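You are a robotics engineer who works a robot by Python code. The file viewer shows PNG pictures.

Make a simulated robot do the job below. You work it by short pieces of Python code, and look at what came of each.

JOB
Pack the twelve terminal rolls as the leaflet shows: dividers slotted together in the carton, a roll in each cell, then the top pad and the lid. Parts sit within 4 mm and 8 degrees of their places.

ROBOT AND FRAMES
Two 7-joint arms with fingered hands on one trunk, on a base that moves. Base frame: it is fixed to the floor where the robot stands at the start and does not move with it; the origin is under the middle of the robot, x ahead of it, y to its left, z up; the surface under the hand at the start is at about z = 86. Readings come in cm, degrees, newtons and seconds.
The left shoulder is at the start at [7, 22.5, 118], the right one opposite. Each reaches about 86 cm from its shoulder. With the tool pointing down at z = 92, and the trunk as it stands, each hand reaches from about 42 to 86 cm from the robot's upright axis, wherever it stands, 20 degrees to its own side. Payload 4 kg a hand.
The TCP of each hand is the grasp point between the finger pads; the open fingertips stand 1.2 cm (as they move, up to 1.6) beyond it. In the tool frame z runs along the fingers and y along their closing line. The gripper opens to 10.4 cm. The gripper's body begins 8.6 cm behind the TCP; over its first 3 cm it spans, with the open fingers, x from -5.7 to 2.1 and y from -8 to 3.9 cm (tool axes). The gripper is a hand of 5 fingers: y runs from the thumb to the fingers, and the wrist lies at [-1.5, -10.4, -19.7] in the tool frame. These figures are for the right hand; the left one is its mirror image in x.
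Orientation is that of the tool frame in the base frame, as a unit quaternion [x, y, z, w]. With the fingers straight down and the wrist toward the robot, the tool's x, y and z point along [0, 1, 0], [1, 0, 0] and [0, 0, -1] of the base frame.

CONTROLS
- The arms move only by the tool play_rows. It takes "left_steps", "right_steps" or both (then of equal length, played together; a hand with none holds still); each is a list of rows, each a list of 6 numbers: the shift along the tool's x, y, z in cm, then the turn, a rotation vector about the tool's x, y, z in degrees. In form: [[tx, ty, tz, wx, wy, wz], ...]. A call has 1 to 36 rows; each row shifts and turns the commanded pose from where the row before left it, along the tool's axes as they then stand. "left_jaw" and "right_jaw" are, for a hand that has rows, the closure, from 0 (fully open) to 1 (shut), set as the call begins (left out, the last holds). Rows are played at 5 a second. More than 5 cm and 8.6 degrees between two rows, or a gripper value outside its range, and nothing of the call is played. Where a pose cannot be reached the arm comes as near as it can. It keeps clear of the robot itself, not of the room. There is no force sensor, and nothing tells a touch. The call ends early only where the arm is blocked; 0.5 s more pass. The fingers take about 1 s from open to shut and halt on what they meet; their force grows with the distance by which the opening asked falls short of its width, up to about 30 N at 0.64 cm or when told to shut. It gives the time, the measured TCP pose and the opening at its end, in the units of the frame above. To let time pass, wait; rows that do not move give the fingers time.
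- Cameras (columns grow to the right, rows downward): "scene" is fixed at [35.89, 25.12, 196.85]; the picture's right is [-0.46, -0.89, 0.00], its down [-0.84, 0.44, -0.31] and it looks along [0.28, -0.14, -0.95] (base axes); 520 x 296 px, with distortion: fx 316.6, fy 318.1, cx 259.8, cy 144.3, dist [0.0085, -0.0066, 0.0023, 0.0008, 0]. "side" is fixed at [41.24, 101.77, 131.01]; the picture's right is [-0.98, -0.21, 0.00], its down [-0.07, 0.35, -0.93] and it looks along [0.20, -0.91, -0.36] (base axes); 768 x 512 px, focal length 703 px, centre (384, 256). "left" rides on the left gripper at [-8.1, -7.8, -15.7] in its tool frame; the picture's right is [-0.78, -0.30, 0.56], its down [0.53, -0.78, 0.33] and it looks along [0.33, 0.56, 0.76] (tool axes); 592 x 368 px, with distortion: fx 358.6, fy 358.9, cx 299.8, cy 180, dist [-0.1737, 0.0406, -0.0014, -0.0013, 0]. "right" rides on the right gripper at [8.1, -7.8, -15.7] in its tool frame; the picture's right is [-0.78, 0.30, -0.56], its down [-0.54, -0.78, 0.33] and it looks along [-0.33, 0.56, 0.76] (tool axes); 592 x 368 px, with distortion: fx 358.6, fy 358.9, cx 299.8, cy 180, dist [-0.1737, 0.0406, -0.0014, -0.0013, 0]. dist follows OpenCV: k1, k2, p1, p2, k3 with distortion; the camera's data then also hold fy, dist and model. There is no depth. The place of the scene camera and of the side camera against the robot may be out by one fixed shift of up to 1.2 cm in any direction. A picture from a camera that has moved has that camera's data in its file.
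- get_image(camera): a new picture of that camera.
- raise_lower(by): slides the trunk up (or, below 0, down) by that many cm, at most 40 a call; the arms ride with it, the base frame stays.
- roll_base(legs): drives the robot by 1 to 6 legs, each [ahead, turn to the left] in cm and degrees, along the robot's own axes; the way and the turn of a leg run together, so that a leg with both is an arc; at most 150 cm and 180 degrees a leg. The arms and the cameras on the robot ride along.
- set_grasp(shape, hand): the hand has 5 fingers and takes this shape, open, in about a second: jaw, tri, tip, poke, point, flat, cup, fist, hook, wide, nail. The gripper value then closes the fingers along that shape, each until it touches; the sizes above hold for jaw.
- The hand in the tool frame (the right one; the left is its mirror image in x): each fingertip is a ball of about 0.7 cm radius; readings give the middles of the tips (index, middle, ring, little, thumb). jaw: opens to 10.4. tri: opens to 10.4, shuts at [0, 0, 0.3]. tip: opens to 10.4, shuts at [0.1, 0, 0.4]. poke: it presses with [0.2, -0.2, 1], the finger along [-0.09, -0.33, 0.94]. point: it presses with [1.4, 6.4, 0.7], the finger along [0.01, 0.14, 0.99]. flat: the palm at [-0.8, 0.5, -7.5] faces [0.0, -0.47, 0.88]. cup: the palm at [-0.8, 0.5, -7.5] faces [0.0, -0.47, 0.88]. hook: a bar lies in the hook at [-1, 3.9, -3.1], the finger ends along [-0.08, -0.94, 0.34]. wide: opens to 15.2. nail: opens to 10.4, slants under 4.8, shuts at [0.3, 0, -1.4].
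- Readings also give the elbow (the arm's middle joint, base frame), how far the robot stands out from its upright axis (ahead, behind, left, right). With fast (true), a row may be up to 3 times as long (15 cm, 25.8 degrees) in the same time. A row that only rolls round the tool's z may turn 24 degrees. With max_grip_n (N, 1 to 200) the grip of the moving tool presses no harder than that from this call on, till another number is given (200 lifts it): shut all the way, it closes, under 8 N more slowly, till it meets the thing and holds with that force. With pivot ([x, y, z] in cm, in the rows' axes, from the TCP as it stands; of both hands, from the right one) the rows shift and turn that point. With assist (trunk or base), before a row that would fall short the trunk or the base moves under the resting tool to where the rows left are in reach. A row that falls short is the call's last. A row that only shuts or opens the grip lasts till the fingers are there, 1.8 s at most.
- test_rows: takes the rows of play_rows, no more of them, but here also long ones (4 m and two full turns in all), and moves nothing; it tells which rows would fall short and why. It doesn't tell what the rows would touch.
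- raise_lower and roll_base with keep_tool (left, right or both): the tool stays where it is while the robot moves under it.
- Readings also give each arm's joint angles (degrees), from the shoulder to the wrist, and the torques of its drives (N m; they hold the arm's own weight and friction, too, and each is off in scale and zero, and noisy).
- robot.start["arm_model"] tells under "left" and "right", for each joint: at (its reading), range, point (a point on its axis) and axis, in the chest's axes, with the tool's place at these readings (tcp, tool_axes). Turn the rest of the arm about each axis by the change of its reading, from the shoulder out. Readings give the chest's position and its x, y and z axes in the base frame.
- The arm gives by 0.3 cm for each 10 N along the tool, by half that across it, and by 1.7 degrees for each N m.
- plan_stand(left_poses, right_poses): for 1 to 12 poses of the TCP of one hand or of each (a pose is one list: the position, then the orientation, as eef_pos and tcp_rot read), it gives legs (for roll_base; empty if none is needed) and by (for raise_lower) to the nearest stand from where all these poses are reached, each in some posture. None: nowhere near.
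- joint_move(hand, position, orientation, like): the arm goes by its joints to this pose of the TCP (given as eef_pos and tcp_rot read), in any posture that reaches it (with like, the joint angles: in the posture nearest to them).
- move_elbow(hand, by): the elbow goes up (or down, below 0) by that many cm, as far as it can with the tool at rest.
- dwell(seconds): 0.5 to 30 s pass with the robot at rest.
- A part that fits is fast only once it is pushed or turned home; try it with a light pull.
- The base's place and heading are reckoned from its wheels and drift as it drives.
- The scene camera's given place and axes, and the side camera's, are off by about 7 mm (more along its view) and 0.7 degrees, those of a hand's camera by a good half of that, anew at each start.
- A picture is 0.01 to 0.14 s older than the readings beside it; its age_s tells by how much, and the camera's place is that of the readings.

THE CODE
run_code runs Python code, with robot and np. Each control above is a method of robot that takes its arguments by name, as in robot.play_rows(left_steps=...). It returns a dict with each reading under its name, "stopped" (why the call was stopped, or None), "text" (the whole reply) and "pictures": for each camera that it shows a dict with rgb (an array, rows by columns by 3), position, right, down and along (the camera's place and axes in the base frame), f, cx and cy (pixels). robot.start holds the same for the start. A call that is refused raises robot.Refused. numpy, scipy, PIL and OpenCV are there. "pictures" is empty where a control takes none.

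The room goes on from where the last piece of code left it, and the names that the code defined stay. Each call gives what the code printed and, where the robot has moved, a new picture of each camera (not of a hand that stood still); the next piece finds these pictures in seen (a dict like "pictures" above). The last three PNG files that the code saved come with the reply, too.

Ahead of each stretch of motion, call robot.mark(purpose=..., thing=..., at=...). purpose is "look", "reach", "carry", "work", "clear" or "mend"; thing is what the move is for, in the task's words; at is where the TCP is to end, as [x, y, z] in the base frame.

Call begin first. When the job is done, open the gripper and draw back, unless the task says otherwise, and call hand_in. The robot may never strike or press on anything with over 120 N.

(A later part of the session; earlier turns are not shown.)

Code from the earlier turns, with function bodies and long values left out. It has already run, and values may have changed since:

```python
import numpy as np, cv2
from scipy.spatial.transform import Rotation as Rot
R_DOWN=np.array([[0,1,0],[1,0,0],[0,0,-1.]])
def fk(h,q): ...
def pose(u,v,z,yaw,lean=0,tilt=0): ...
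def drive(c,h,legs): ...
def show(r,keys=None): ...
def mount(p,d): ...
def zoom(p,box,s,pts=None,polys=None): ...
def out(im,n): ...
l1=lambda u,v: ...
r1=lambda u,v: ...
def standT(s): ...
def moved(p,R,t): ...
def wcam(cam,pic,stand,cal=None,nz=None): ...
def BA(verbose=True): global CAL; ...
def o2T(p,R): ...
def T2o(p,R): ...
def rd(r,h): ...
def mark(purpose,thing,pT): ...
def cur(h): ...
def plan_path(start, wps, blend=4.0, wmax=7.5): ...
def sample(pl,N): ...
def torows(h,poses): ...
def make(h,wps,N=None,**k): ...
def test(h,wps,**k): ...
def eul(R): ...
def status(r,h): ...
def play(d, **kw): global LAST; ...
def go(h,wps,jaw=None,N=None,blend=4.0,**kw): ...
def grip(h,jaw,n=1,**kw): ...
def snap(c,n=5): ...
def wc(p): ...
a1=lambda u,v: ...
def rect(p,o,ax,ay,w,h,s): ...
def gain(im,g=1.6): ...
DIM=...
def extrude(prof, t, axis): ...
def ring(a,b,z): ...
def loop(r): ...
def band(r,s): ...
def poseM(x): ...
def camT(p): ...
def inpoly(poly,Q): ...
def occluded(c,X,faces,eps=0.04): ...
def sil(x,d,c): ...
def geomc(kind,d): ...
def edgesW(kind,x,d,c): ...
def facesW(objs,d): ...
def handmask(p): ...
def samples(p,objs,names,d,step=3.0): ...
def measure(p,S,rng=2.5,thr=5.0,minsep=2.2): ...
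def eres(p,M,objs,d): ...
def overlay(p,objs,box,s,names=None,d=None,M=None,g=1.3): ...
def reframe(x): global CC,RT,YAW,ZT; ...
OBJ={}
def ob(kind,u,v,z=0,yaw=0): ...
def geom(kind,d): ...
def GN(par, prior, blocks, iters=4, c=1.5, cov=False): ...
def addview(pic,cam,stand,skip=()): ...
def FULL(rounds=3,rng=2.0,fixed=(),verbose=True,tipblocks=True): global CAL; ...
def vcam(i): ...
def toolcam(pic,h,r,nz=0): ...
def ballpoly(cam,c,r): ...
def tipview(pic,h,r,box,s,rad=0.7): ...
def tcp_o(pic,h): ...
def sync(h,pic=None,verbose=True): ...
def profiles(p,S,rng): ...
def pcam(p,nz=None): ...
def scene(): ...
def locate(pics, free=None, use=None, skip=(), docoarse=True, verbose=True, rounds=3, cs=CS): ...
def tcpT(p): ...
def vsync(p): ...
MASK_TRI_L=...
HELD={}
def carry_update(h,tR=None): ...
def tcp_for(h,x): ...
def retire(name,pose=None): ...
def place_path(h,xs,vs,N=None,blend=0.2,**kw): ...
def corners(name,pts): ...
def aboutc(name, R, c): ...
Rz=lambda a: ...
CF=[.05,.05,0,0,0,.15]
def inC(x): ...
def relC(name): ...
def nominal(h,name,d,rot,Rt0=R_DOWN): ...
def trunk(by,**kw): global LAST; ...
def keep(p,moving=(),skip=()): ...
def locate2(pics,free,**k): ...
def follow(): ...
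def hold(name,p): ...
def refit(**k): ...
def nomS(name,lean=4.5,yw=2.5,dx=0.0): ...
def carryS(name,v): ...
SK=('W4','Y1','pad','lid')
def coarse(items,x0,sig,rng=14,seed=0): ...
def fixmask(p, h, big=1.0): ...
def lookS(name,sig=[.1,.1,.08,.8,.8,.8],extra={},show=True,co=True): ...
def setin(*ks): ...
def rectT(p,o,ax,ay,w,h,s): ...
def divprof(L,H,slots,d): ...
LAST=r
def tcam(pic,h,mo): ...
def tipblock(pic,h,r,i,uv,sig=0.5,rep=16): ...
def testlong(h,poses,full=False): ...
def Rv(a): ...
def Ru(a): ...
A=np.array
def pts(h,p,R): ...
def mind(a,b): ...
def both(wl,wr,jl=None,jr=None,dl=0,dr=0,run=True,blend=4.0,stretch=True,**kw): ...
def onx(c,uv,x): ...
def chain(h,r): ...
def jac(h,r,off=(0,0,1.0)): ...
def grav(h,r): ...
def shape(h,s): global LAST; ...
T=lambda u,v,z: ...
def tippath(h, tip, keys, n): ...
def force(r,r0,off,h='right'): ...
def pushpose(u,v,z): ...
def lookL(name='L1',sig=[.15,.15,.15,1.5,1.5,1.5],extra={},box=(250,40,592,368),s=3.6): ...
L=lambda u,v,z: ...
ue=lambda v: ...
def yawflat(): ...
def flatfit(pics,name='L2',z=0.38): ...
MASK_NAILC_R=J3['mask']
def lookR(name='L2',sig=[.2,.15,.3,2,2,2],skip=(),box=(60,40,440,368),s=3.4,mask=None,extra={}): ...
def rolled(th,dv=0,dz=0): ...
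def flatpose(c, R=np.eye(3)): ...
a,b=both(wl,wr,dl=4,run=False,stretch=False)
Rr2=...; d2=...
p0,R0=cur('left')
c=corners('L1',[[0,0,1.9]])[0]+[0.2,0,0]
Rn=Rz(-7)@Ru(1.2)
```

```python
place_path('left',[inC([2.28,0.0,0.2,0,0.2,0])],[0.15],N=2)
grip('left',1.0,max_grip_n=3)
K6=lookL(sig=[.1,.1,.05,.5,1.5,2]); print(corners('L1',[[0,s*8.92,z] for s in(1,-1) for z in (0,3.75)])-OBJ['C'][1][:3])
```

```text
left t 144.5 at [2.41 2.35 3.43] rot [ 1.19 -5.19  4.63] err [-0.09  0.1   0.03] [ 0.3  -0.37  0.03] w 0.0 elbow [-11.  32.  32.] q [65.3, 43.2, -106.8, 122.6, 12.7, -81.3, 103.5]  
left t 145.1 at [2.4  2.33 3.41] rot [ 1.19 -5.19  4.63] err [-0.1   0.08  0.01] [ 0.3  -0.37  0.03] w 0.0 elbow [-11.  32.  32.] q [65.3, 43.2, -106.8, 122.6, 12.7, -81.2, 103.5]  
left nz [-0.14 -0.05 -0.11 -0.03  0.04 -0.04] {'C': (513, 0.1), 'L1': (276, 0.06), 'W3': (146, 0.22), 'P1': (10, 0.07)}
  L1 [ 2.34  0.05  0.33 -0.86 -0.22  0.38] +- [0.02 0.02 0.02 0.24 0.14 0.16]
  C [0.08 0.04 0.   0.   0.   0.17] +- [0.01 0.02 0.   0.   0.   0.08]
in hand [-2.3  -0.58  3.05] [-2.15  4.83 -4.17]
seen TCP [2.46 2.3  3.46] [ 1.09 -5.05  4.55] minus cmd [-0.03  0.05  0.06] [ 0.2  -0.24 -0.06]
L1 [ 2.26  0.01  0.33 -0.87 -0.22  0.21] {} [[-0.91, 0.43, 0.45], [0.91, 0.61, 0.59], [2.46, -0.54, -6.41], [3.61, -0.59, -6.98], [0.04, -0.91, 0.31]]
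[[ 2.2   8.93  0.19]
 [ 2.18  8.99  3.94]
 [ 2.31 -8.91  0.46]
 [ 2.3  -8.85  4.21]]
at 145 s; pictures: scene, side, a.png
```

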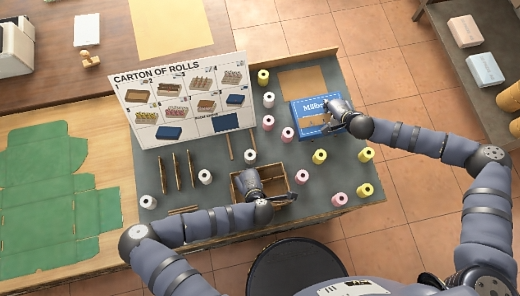

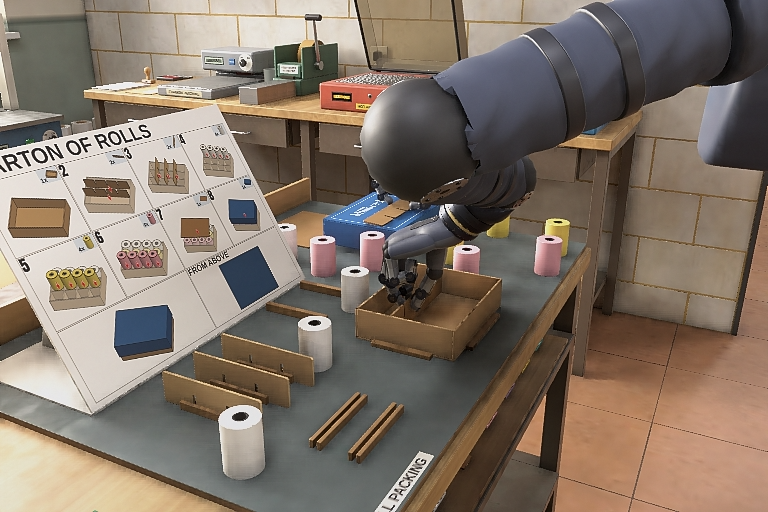

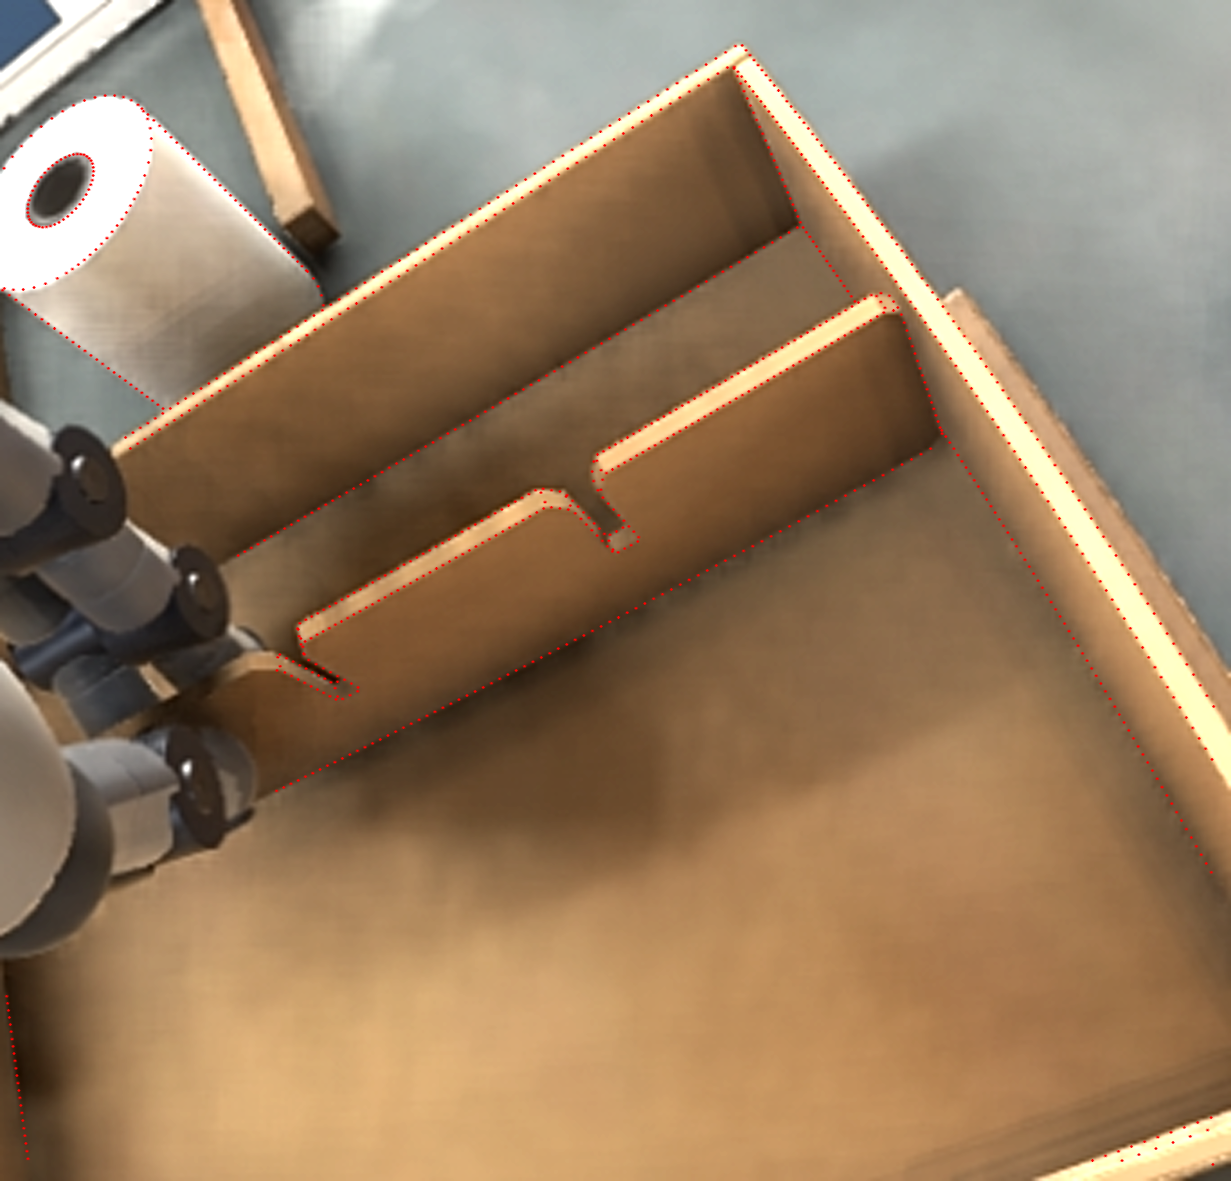

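```python
place_path('left',[inC([2.28,0.0,0.19,0,0.0,0.1])],[0.15],N=1)
mark('clear','long divider',cur('left')[0]+[0,0,6])
grip('left',0.8)
OBJ['L1']=('L',inC([2.28,0,0.23,0,0,0]))
K7=snap('left',8); K7['mask']=MASK_TRI_L; locate2([K7],free={'L1':[.15,.1,0.03,0.2,1,1],'C':CF},skip=SK); vsync(K7); print(relC('L1'),LAST['left_fingertips'])
out(overlay(pcam(K7),scene(),(250,40,592,368),3.6),'a.png')
K7r=snap('right',6); out(zoom(K7r,(60,40,440,368),3),'b.png')
```

```text
left t 145.8 at [2.38 2.21 3.46] rot [ 1.9  -4.88  4.45] err [-0.12 -0.04  0.1 ] [-0.07  0.02  0.08] w 0.0 elbow [-11.  31.  32.] q [65.4, 42.5, -106.7, 122.1, 13.5, -81.7, 103.0]  
left t 147.3 at [2.39 2.24 3.42] rot [ 1.9  -4.88  4.45] err [-0.11 -0.01  0.06] [-0.07  0.02  0.08] w 2.19 elbow [-11.  31.  32.] q [65.4, 42.5, -106.7, 122.1, 13.5, -81.7, 103.0]  
left nz [-0.05  0.06  0.09  0.01  0.04 -0.08] {'C': (500, 0.1), 'L1': (273, 0.1), 'W3': (142, 0.19), 'P1': (6, 0.17)}
  L1 [ 2.28 -0.01  0.25 -0.17  0.33  0.28] +- [0.02 0.02 0.02 0.16 0.14 0.13]
  C [0.08 0.01 0.   0.   0.   0.15] +- [0.01 0.02 0.   0.   0.   0.08]
seen TCP [2.52 2.2  3.35] [ 1.73 -4.73  4.5 ] minus cmd [ 0.02 -0.05 -0.01] [-0.26  0.15  0.12]
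[ 2.19 -0.03  0.25 -0.17  0.33  0.13] [[-0.87, 1.81, 0.42], [0.86, 1.68, 0.44], [2.54, -0.61, -5.72], [3.67, -0.64, -6.29], [0.0, -1.81, 0.34]]
at 147 s; pictures: scene, left, side, a.png, b.png
```

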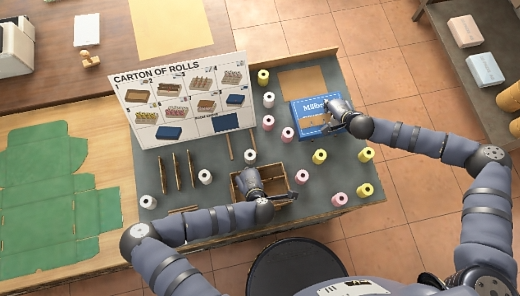

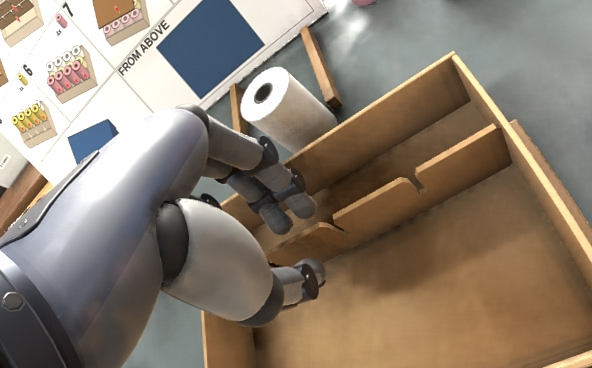

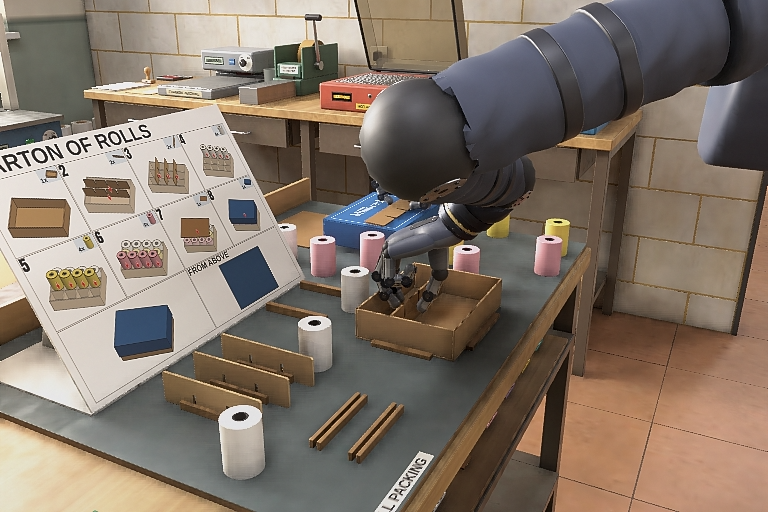

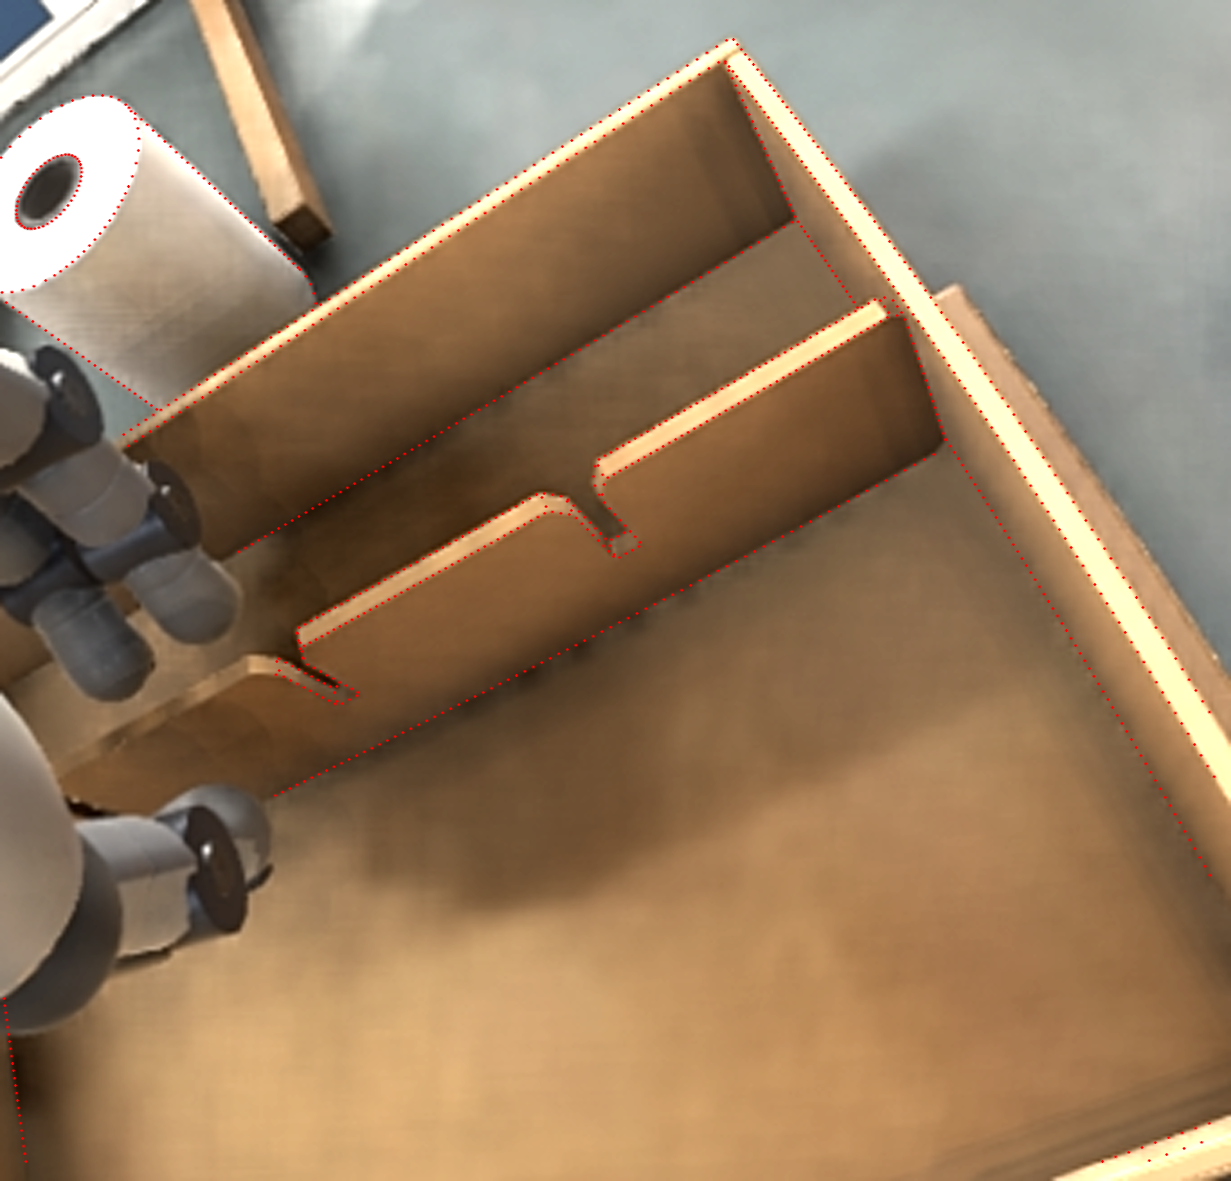

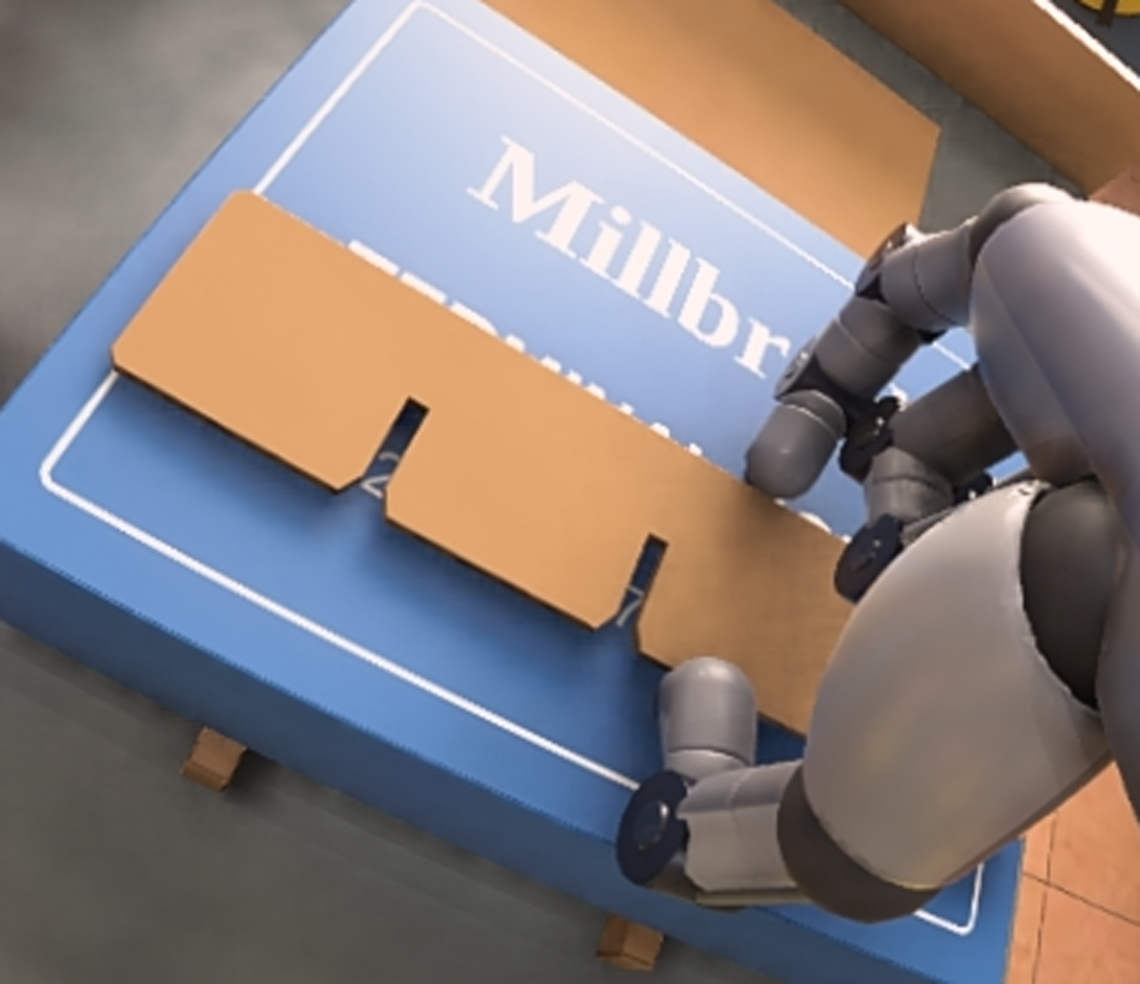

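```python
OBJ['L1']=('L',inC([2.2,-0.02,0.24,0,0.2,0.13])); setin('L1'); HELD.pop('left')
K7r['mask']=MASK_NAILC_R
locate2([K7r],free={'L2':[.2,.15,.3,2,2,2],'lid':[.05,.05,.05,0,0,.3]},skip=('W4','Y1','pad')); hold('L2',K7r); vsync(K7r)
out(overlay(pcam(K7r),scene(),(0,0,440,368),3),'a.png')
RH=Rv(-32); xH=aboutc('L2',RH,[4.0,0,13.0])
cm=corners('L2',[[0,0,DIM['H']/2]])[0]; Rc2=poseM(OBJ['L2'][1])[0]
xr=[aboutc('L2',Rc2,cm+[0,0,2.0]),aboutc('L2',Rv(-82),cm+[-2,4,5.5]),aboutc('L2',RH,[4.3,-3,13.0]),xH]
wr=[tcp_for('right',x)+(v,b) for x,v,b in zip(xr,[1.2,3,3.5,1.5],[0.8,2,1.5,0])]
nominal('left','L2',[-2.55,-0.42,3.2],[0,4.5,0])
pgH,RgH=tcp_for('left',xH); up=RH[:,2]; p0,R0=cur('left')
wl=[(p0+[-0.1,0,3.0],R0,1.0,0.8),(p0+[-1.5,2.5,9],None,3,2),(pgH+up*6.5+[0,2,0],RgH,3,2),(pgH+up*3.6,RgH,1.5)]
a,b=both(wl,wr,dr=1,run=False)
nm,d2,Rr2=HELD['right']
for (p,R),(q,Q) in zip(a,b): print(p.round(1),'| right',q.round(1),'L2 left end top',(q+Q@d2+Q@Rr2@A([0,8.9,3.75])).round(1))
testlong('left',[w_[:2] for w_ in wl]+[(pgH,RgH)]);
```

```text
right nz [-0.06  0.05 -0.04  0.08  0.14  0.1 ] {'L2': (278, 0.08), 'P1': (38, 0.13), 'P2': (105, 0.22), 'lid': (319, 0.13)}
  L2 [ 20.51 -27.16   6.24  -1.25 -94.13   0.55] +- [0.03 0.01 0.04 0.36 0.26 0.16]
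  lid [ 21.08 -27.02   1.22   0.     0.    -0.01] +- [0.02 0.01 0.03 0.   0.   0.08]
in hand [ 1.58  1.81 -0.58] [ -4.89 -90.43   3.97]
seen TCP [ 18.75 -28.7    5.42] [ 4.47 -3.65  0.21] minus cmd [ 0.28 -0.03  0.18] [ 0.1  -0.45  0.49]
Traceback (most recent call last):
  File "code114", line 12, in <module>
    a,b=both(wl,wr,dr=1,run=False)
        ~~~~^^^^^^^^^^^^^^^^^^^^^^
  File "code73", line 8, in both
    if 'every row' not in t['text']: raise RuntimeError(t['text'])
                                     ^^^^^^^^^^^^^^^^^^^^^^^^^^^^^
RuntimeError: left hand would fall short: row 10, 11, 12 (row 10: joint 4 at its end (1 is at the shoulder); short by 0.6 cm and 2.0 degrees; another posture of the arm reaches the last pose; with assist the robot looks for a place from which the rows are in reach)
left fingertips at the last pose, as now bent (base frame): [[57.3, 14.3, 104.9], [57.7, 16.1, 104.9], [52.9, 19.0, 108.5], [52.7, 20.3, 108.9], [54.7, 15.9, 102.9]]
right fingertips at the last pose, as now bent (base frame): [[59.2, 10.8, 98.3], [61.1, 8.8, 102.6], [60.9, 7.1, 103.0], [60.9, 5.8, 103.3], [56.8, 11.4, 102.3]]
at 147 s; pictures: scene, side, a.png
```

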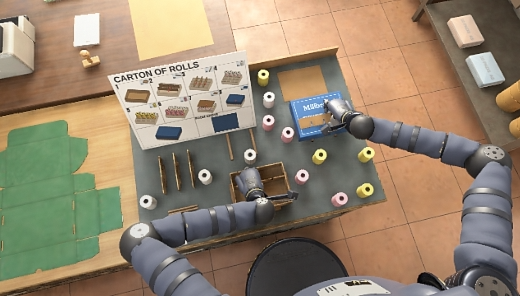

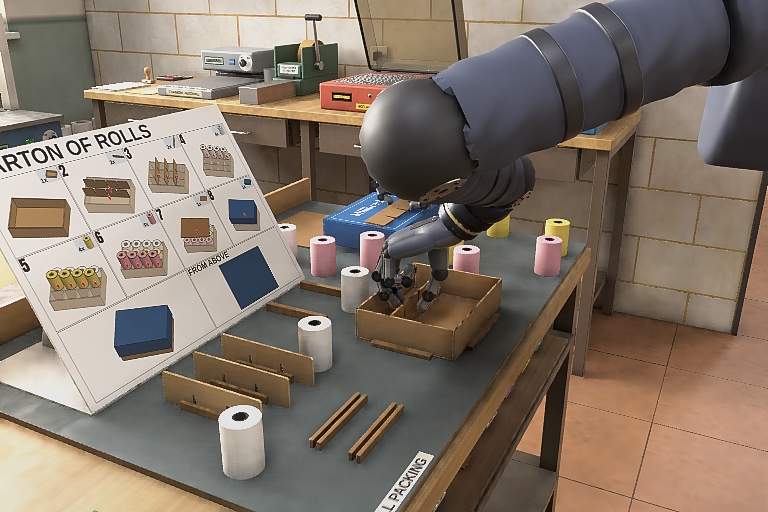

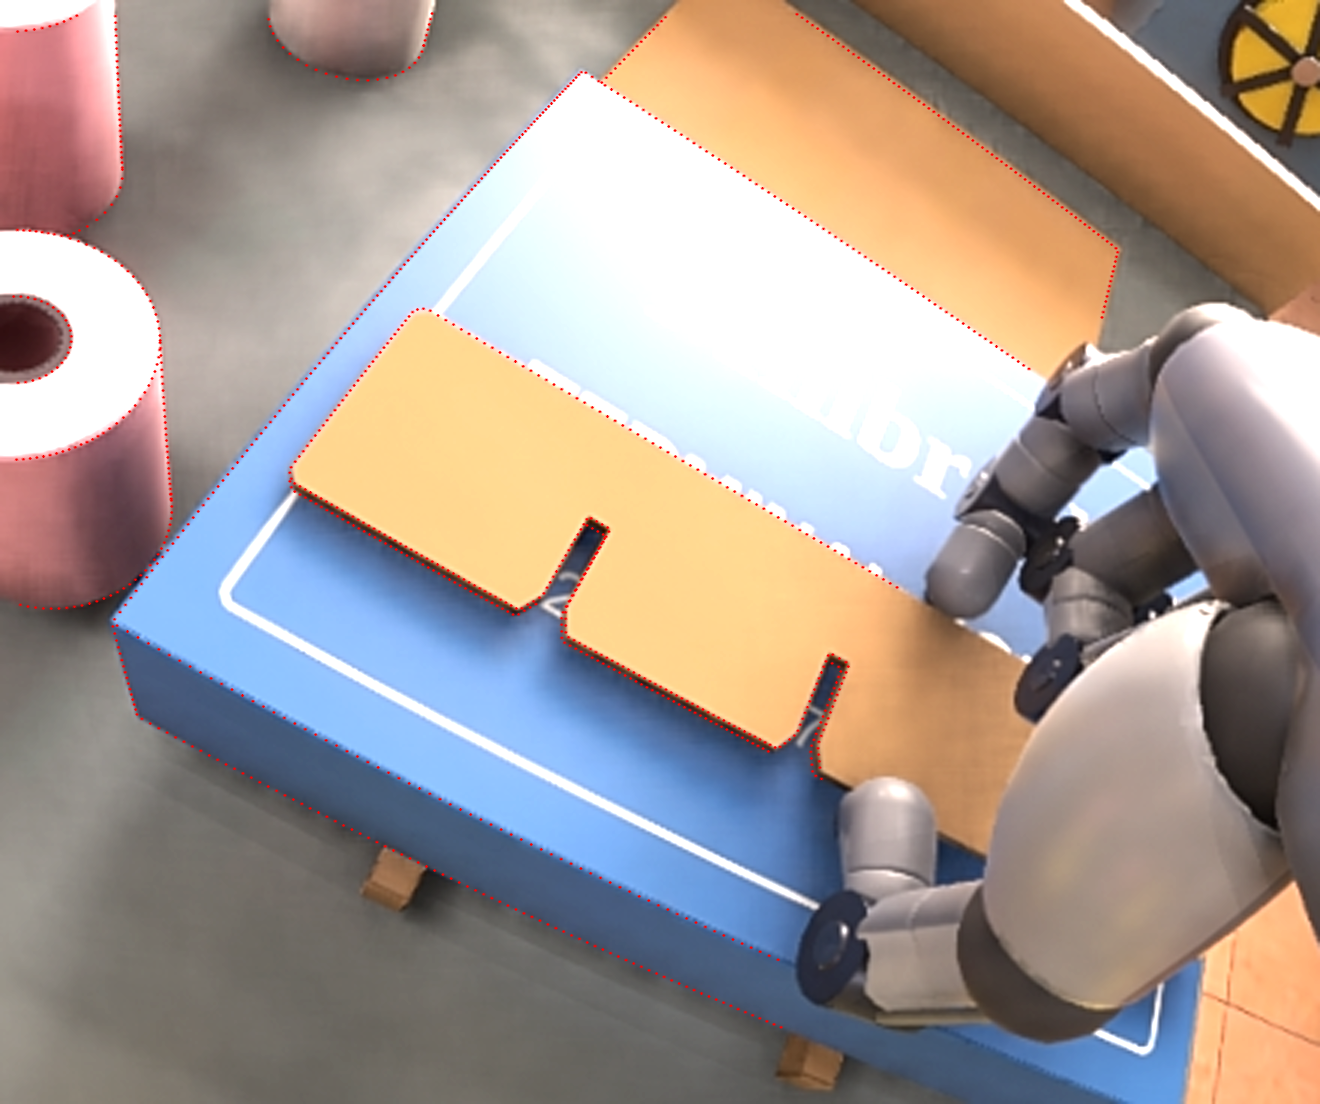

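```python
RH=Rv(-36); xH=aboutc('L2',RH,[8.0,-5,12.5])
xr=[aboutc('L2',Rc2,cm+[0,0,2.0]),aboutc('L2',Rv(-82),cm+[-1.5,3,5.5]),aboutc('L2',RH,[8.5,-7.5,12.5]),xH]
wr=[tcp_for('right',x)+(v,b) for x,v,b in zip(xr,[1.2,3,3.5,1.5],[0.8,2,1.5,0])]
pgH,RgH=tcp_for('left',xH); up=RH[:,2]
wl=[(p0+[-0.1,0,3.0],R0,1.0,0.8),(p0+[0,0.5,7],None,3,2),(pgH+up*4.6+[0,1.5,0],RgH,3,1.5),(pgH+up*3.4,RgH,1.5)]
a,b=both(wl,wr,dl=2,run=False)
HP_R=A([(0.2,2.3,-1.3),(0.2,4.0,-2.0),(0.4,5.2,-4.4),(0.2,-2.5,-1.5),(0,-4.8,-2.2),(-0.5,-4.3,-5.4),(0,-3,-8),(1,2.6,-8.3)])
HP_L=A([(-0.87,1.8,0.4),(0.87,1.7,0.4),(0,-1.8,0.3),(-0.9,2.8,-1.2),(-1,3.5,-3.6),(-1.2,2.6,-8.3),(0,-2.9,-1.8)])
for (p,R),(q,Q) in zip(a,b):
    hr=q+HP_R@Q.T; hl=p+HP_L@R.T; Ro=Q@Rr2; to=q+Q@d2; loc=(hl-to)@Ro
    dpl=np.linalg.norm(np.maximum(abs(loc-[0,0,1.88])-[0.15,8.92,1.88],0),axis=1).min()
    print(p.round(1),'| right',q.round(1),'lowest right',hr[:,2].min().round(1),'hands',np.linalg.norm(hr[:,None]-hl[None],axis=2).min().round(1),'left to plate',dpl.round(1))
testlong('left',[w_[:2] for w_ in wl]+[(pgH,RgH)]);
hl=pgH+HP_L@RgH.T; print(np.linalg.norm(hr[:,None]-hl[None],axis=2).round(1))
```

```text
15 rows ok 13 14 [22.0, 22.1, 22.2, 22.4, 22.5, 21.9, 21.0, 21.0, 17.6, 14.4, 11.9, 10.3, 8.8, 6.5, 5.5]
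[2.5 2.2 3.3] | right [ 18.8 -28.7   6.2] lowest right 7.5 hands 31.3 left to plate 22.5
[2.5 2.2 3.3] | right [ 18.7 -28.6   7.3] lowest right 8.6 hands 31.2 left to plate 22.4
[2.5 2.2 4.1] | right [ 18.4 -28.1   8.1] lowest right 9.5 hands 30.6 left to plate 21.8
[2.5 2.2 5.1] | right [ 17.8 -26.9   9.5] lowest right 10.6 hands 29.4 left to plate 20.6
[2.4 2.2 6. ] | right [ 16.8 -25.1  10.8] lowest right 11.7 hands 27.5 left to plate 18.6
[2.4 2.3 7.3] | right [ 15.5 -22.7  11.1] lowest right 11.7 hands 25.0 left to plate 16.0
[2.6 2.5 9.9] | right [ 14.1 -20.2  11.2] lowest right 11.5 hands 22.7 left to plate 13.4
[ 2.8  2.1 11.3] | right [ 12.8 -17.8  11.4] lowest right 11.1 hands 19.7 left to plate 10.6
[ 3.2  1.5 12.7] | right [ 11.4 -15.3  11.6] lowest right 10.8 hands 16.5 left to plate 7.5
[ 3.7  0.7 14.1] | right [ 10.1 -12.9  11.7] lowest right 10.4 hands 13.3 left to plate 4.6
[ 4.1  0.  15.5] | right [  9.  -10.9  11.9] lowest right 10.2 hands 10.5 left to plate 3.3
[ 4.4 -0.5 16.5] | right [ 8.3 -9.5 12. ] lowest right 10.0 hands 8.5 left to plate 3.6
[ 4.6 -0.9 16.9] | right [ 7.9 -8.4 12. ] lowest right 9.9 hands 6.9 left to plate 3.8
[ 5.1 -1.9 16.8] | right [ 7.6 -7.1 12. ] lowest right 9.9 hands 4.6 left to plate 3.4
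[ 5.3 -2.5 16.4] | right [ 7.5 -6.5 12. ] lowest right 9.9 hands 3.5 left to plate 3.0
Traceback (most recent call last):
  File "code115", line 13, in <module>
    testlong('left',[w_[:2] for w_ in wl]+[(pgH,RgH)]);
    ~~~~~~~~^^^^^^^^^^^^^^^^^^^^^^^^^^^^^^^^^^^^^^^^^^
  File "code69", line 3, in testlong
    rows=torows(h,poses); t=robot.test_rows(**{h+'_steps':rows}); s=t['text'].split('\n')[0]; print(s if not full else t['text']); return t
  File "code12", line 33, in torows
    rows.append([float(x) for x in np.r_[R.T@(q-p),np.degrees(Rot.from_matrix(R.T@Rq).as_rotvec())]]); p,R=q,Rq
                                                                              ~~~^~~
ValueError: matmul: Input operand 1 does not have enough dimensions (has 0, gufunc core with signature (n?,k),(k,m?)->(n?,m?) requires 1)
at 147 s; pictures: scene, side
```

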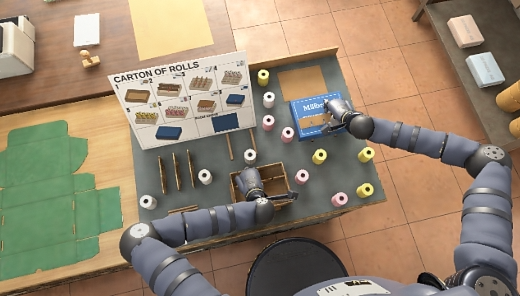

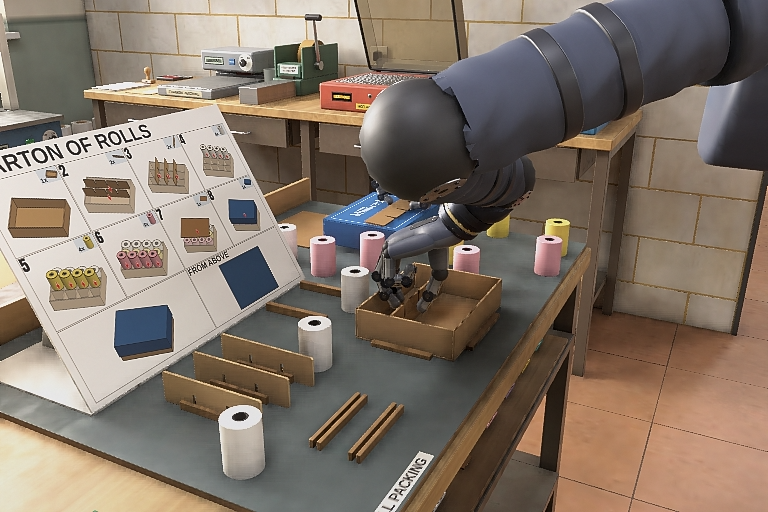

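```python
wl=[(p0+[-0.1,0,3.0],R0,1.0,0.8),(p0+[-0.5,0.5,8],R0,3,2),(pgH+up*5.0+[0,1.5,0],RgH,3,1.5),(pgH+up*3.4,RgH,1.5)]
a,b=both(wl,wr,dr=2,run=False)
for (p,R),(q,Q) in zip(a,b):
    hr=q+HP_R@Q.T; hl=p+HP_L@R.T; Ro=Q@Rr2; to=q+Q@d2; loc=(hl-to)@Ro
    print(np.linalg.norm(hr[:,None]-hl[None],axis=2).min().round(1),np.linalg.norm(np.maximum(abs(loc-[0,0,1.88])-[0.15,8.92,1.88],0),axis=1).min().round(1),end=' | ')
mark('mend','long divider',pgH)
both(wl,wr,dr=2); carry_update('right')
M1=snap('left',6); M1r=snap('right',6); out(zoom(M1,(150,0,592,368),2.8),'a.png'); out(zoom(M1r,(0,0,442,368),2.8),'b.png')
```

```text
16 rows ok 13 14 [21.8, 21.7, 21.7, 21.7, 21.8, 22.0, 21.9, 22.3, 19.4, 16.6, 14.2, 12.4, 10.4, 8.6, 6.4, 5.5]
31.3 22.5 | 31.3 22.6 | 31.3 22.6 | 31.2 22.5 | 30.6 21.9 | 29.4 20.7 | 26.9 18.1 | 23.7 15.0 | 20.4 11.7 | 17.0 8.4 | 13.6 5.7 | 10.6 4.6 | 8.5 4.3 | 6.8 4.1 | 4.5 3.4 | 3.5 3.0 | left t 151.0 at [ 5.32 -2.45 16.35] rot [  0.32 -40.35  -0.33] err [-0.03 -0.   -0.09] [ 0.25  0.15 -0.12] w 2.19 elbow [-9. 28. 33.] q [69.9, 35.7, -113.2, 131.7, -20.2, -101.9, 106.5]  
right t 151.0 at [ 7.6  -6.42 11.86] rot [ 6.45 54.58  0.87] err [ 0.14  0.11 -0.15] [-0.02  0.11 -0.15] w 3.15 elbow [ -4. -32.  37.] q [78.6, -2.1, -91.9, 47.3, -81.2, 89.4, -129.5]
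at 151 s; pictures: scene, right, left, side, a.png, b.png
```

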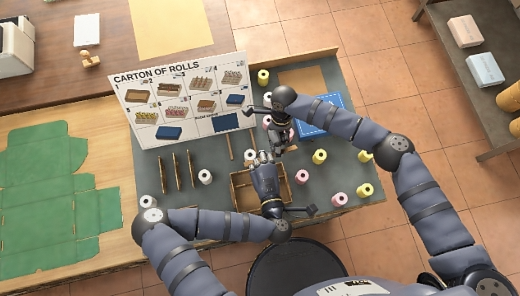

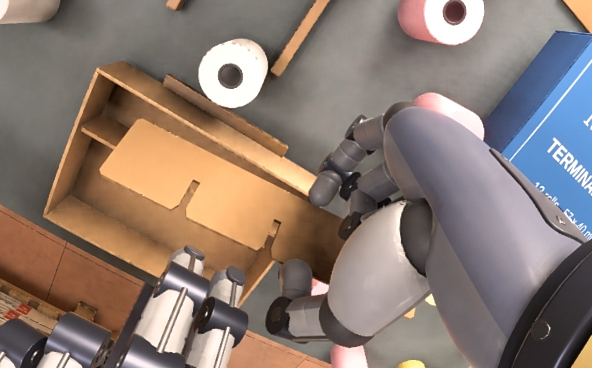

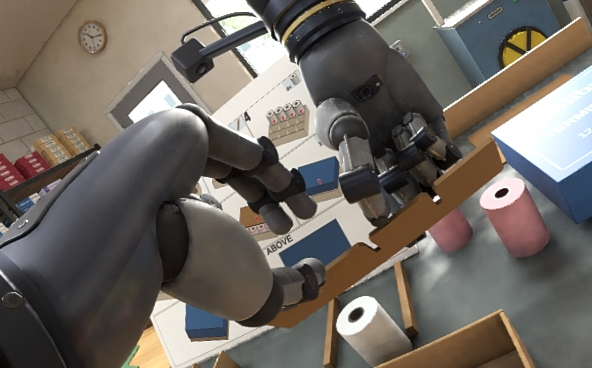

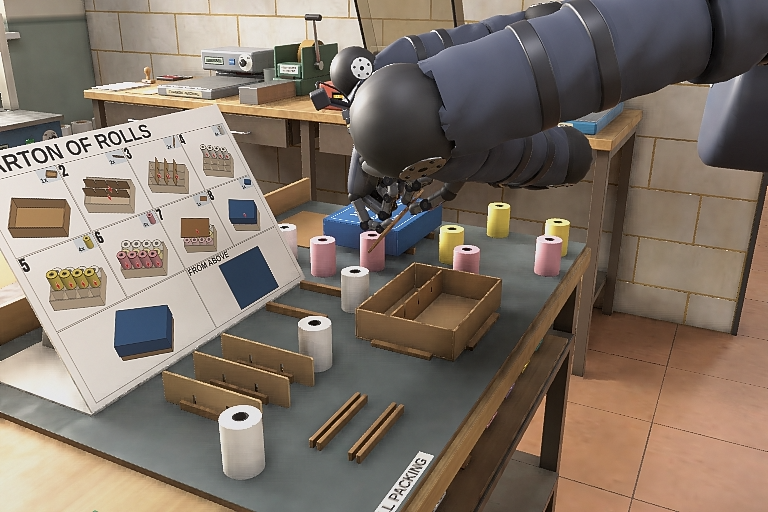

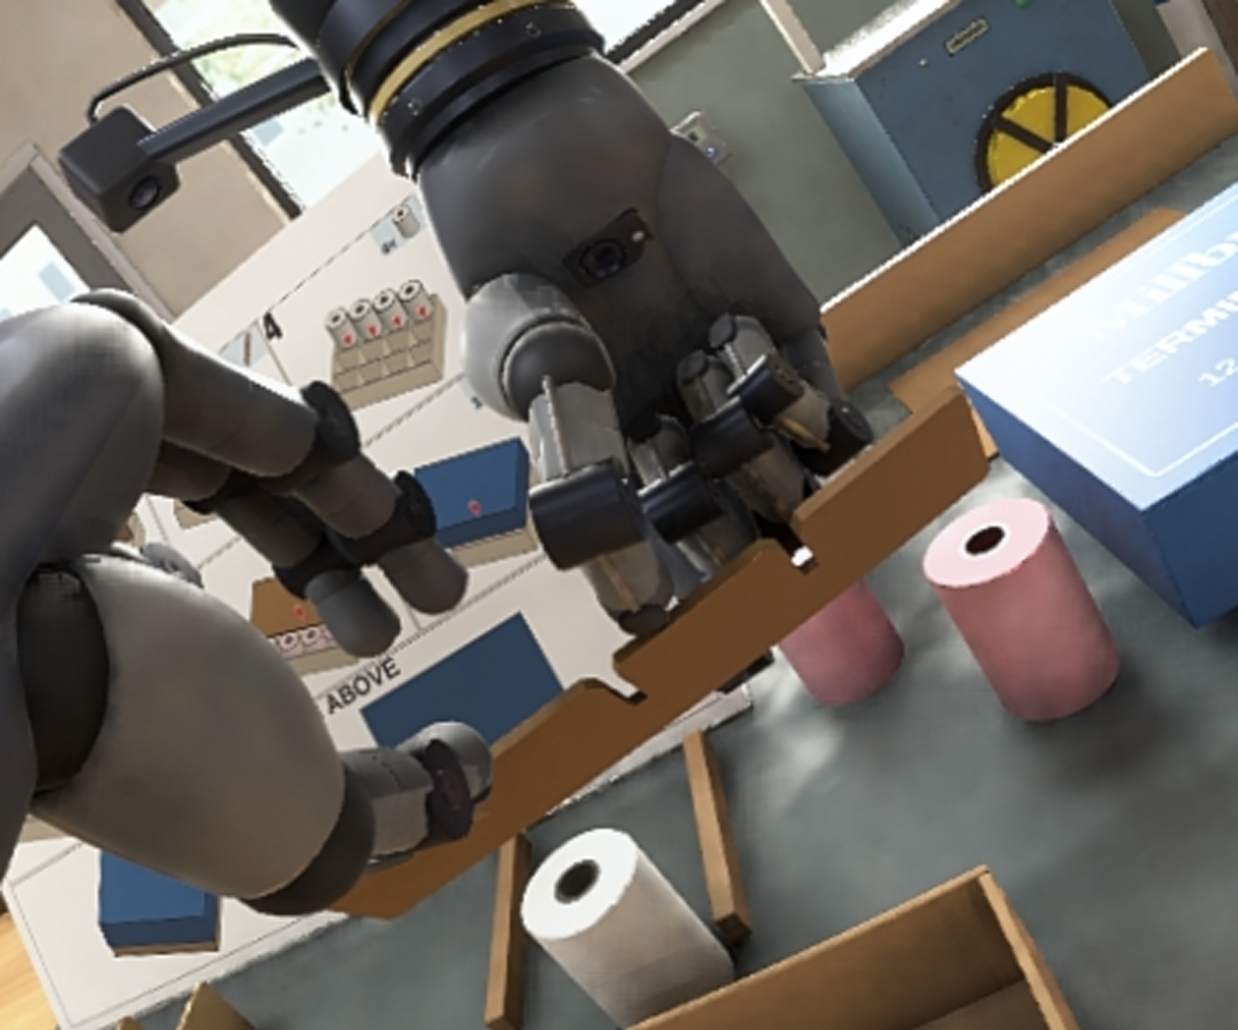

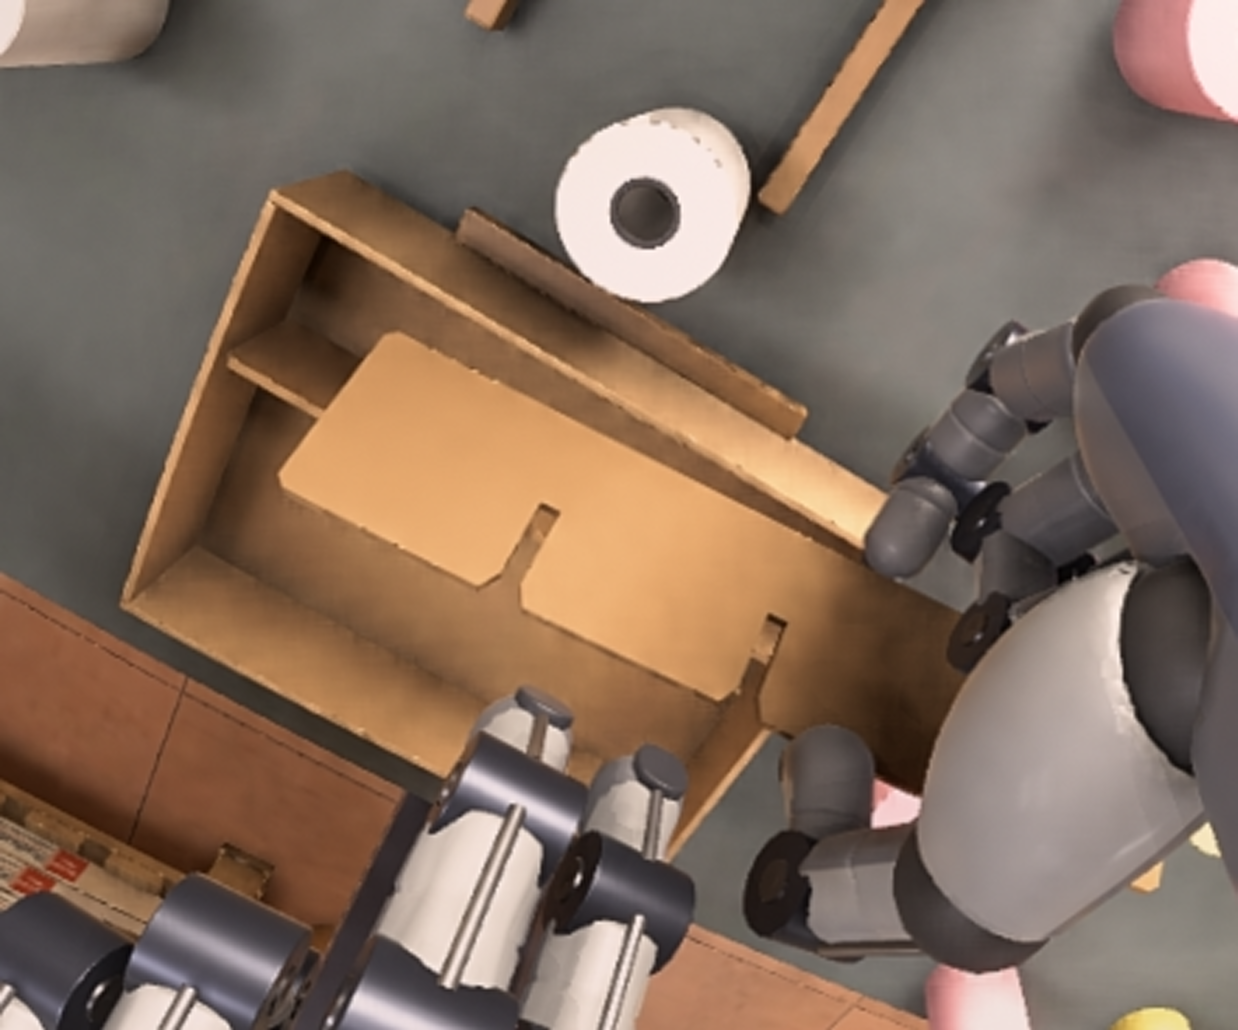

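```python
M1['mask']=MASK_TRI_L+[[(170,60),(240,0),(400,0),(465,150),(440,175),(420,195),(385,228),(365,228),(335,180),(300,90)]]
M1r['mask']=MASK_NAILC_R+[[(0,368),(0,315),(110,305),(145,275),(180,243),(250,265),(250,368)]]
locate2([M1,M1r],free={'L2':[.25,.2,.25,4,2,4],'C':CF,'L1':[.05,.05,0,0,.3,.3]},skip=SK); hold('L2',M1r); vsync(M1); vsync(M1r); print(relC('L1'))
out(overlay(pcam(M1),scene(),(150,0,592,368),2.8),'a.png'); out(overlay(pcam(M1r),scene(),(0,0,442,368),2.8),'b.png')
```

```text
left nz [ 0.08  0.06  0.11  0.01 -0.11  0.04] {'C': (177, 0.14), 'L2': (299, 0.11), 'S2': (1, 0.2), 'S3': (8, 0.02), 'W3': (136, 0.13), 'P1': (56, 0.21), 'P2': (159, 0.32)}
right nz [-0.04 -0.12 -0.15 -0.05  0.    0.04] {'C': (555, 0.15), 'L1': (59, 0.11), 'L2': (173, 0.2), 'W2': (27, 0.13), 'W3': (116, 0.29), 'P1': (84, 0.4), 'P2': (40, 0.08)}
  L2 [  8.95  -4.9   10.7   -2.8  -35.1    7.38] +- [0.01 0.01 0.01 0.08 0.14 0.07]
  C [0.07 0.03 0.   0.   0.   0.05] +- [0.01 0.01 0.   0.   0.   0.04]
  L1 [ 2.24 -0.02  0.24 -0.   -0.03  0.26] +- [0.02 0.03 0.   0.   0.25 0.12]
in hand [ 1.52  1.86 -0.32] [-11.3  -89.39   9.92]
seen TCP [ 5.41 -2.49 16.47] [  0.18 -40.45  -0.34] minus cmd [ 0.07 -0.04  0.04] [ 0.13  0.05 -0.22]
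seen TCP [ 7.5  -6.39 11.94] [ 6.4  54.68  0.78] minus cmd [ 0.04  0.14 -0.08] [-0.05  0.21 -0.2 ]
[ 2.17 -0.06  0.24 -0.   -0.03  0.21]
at 151 s; pictures: a.png, b.png
```

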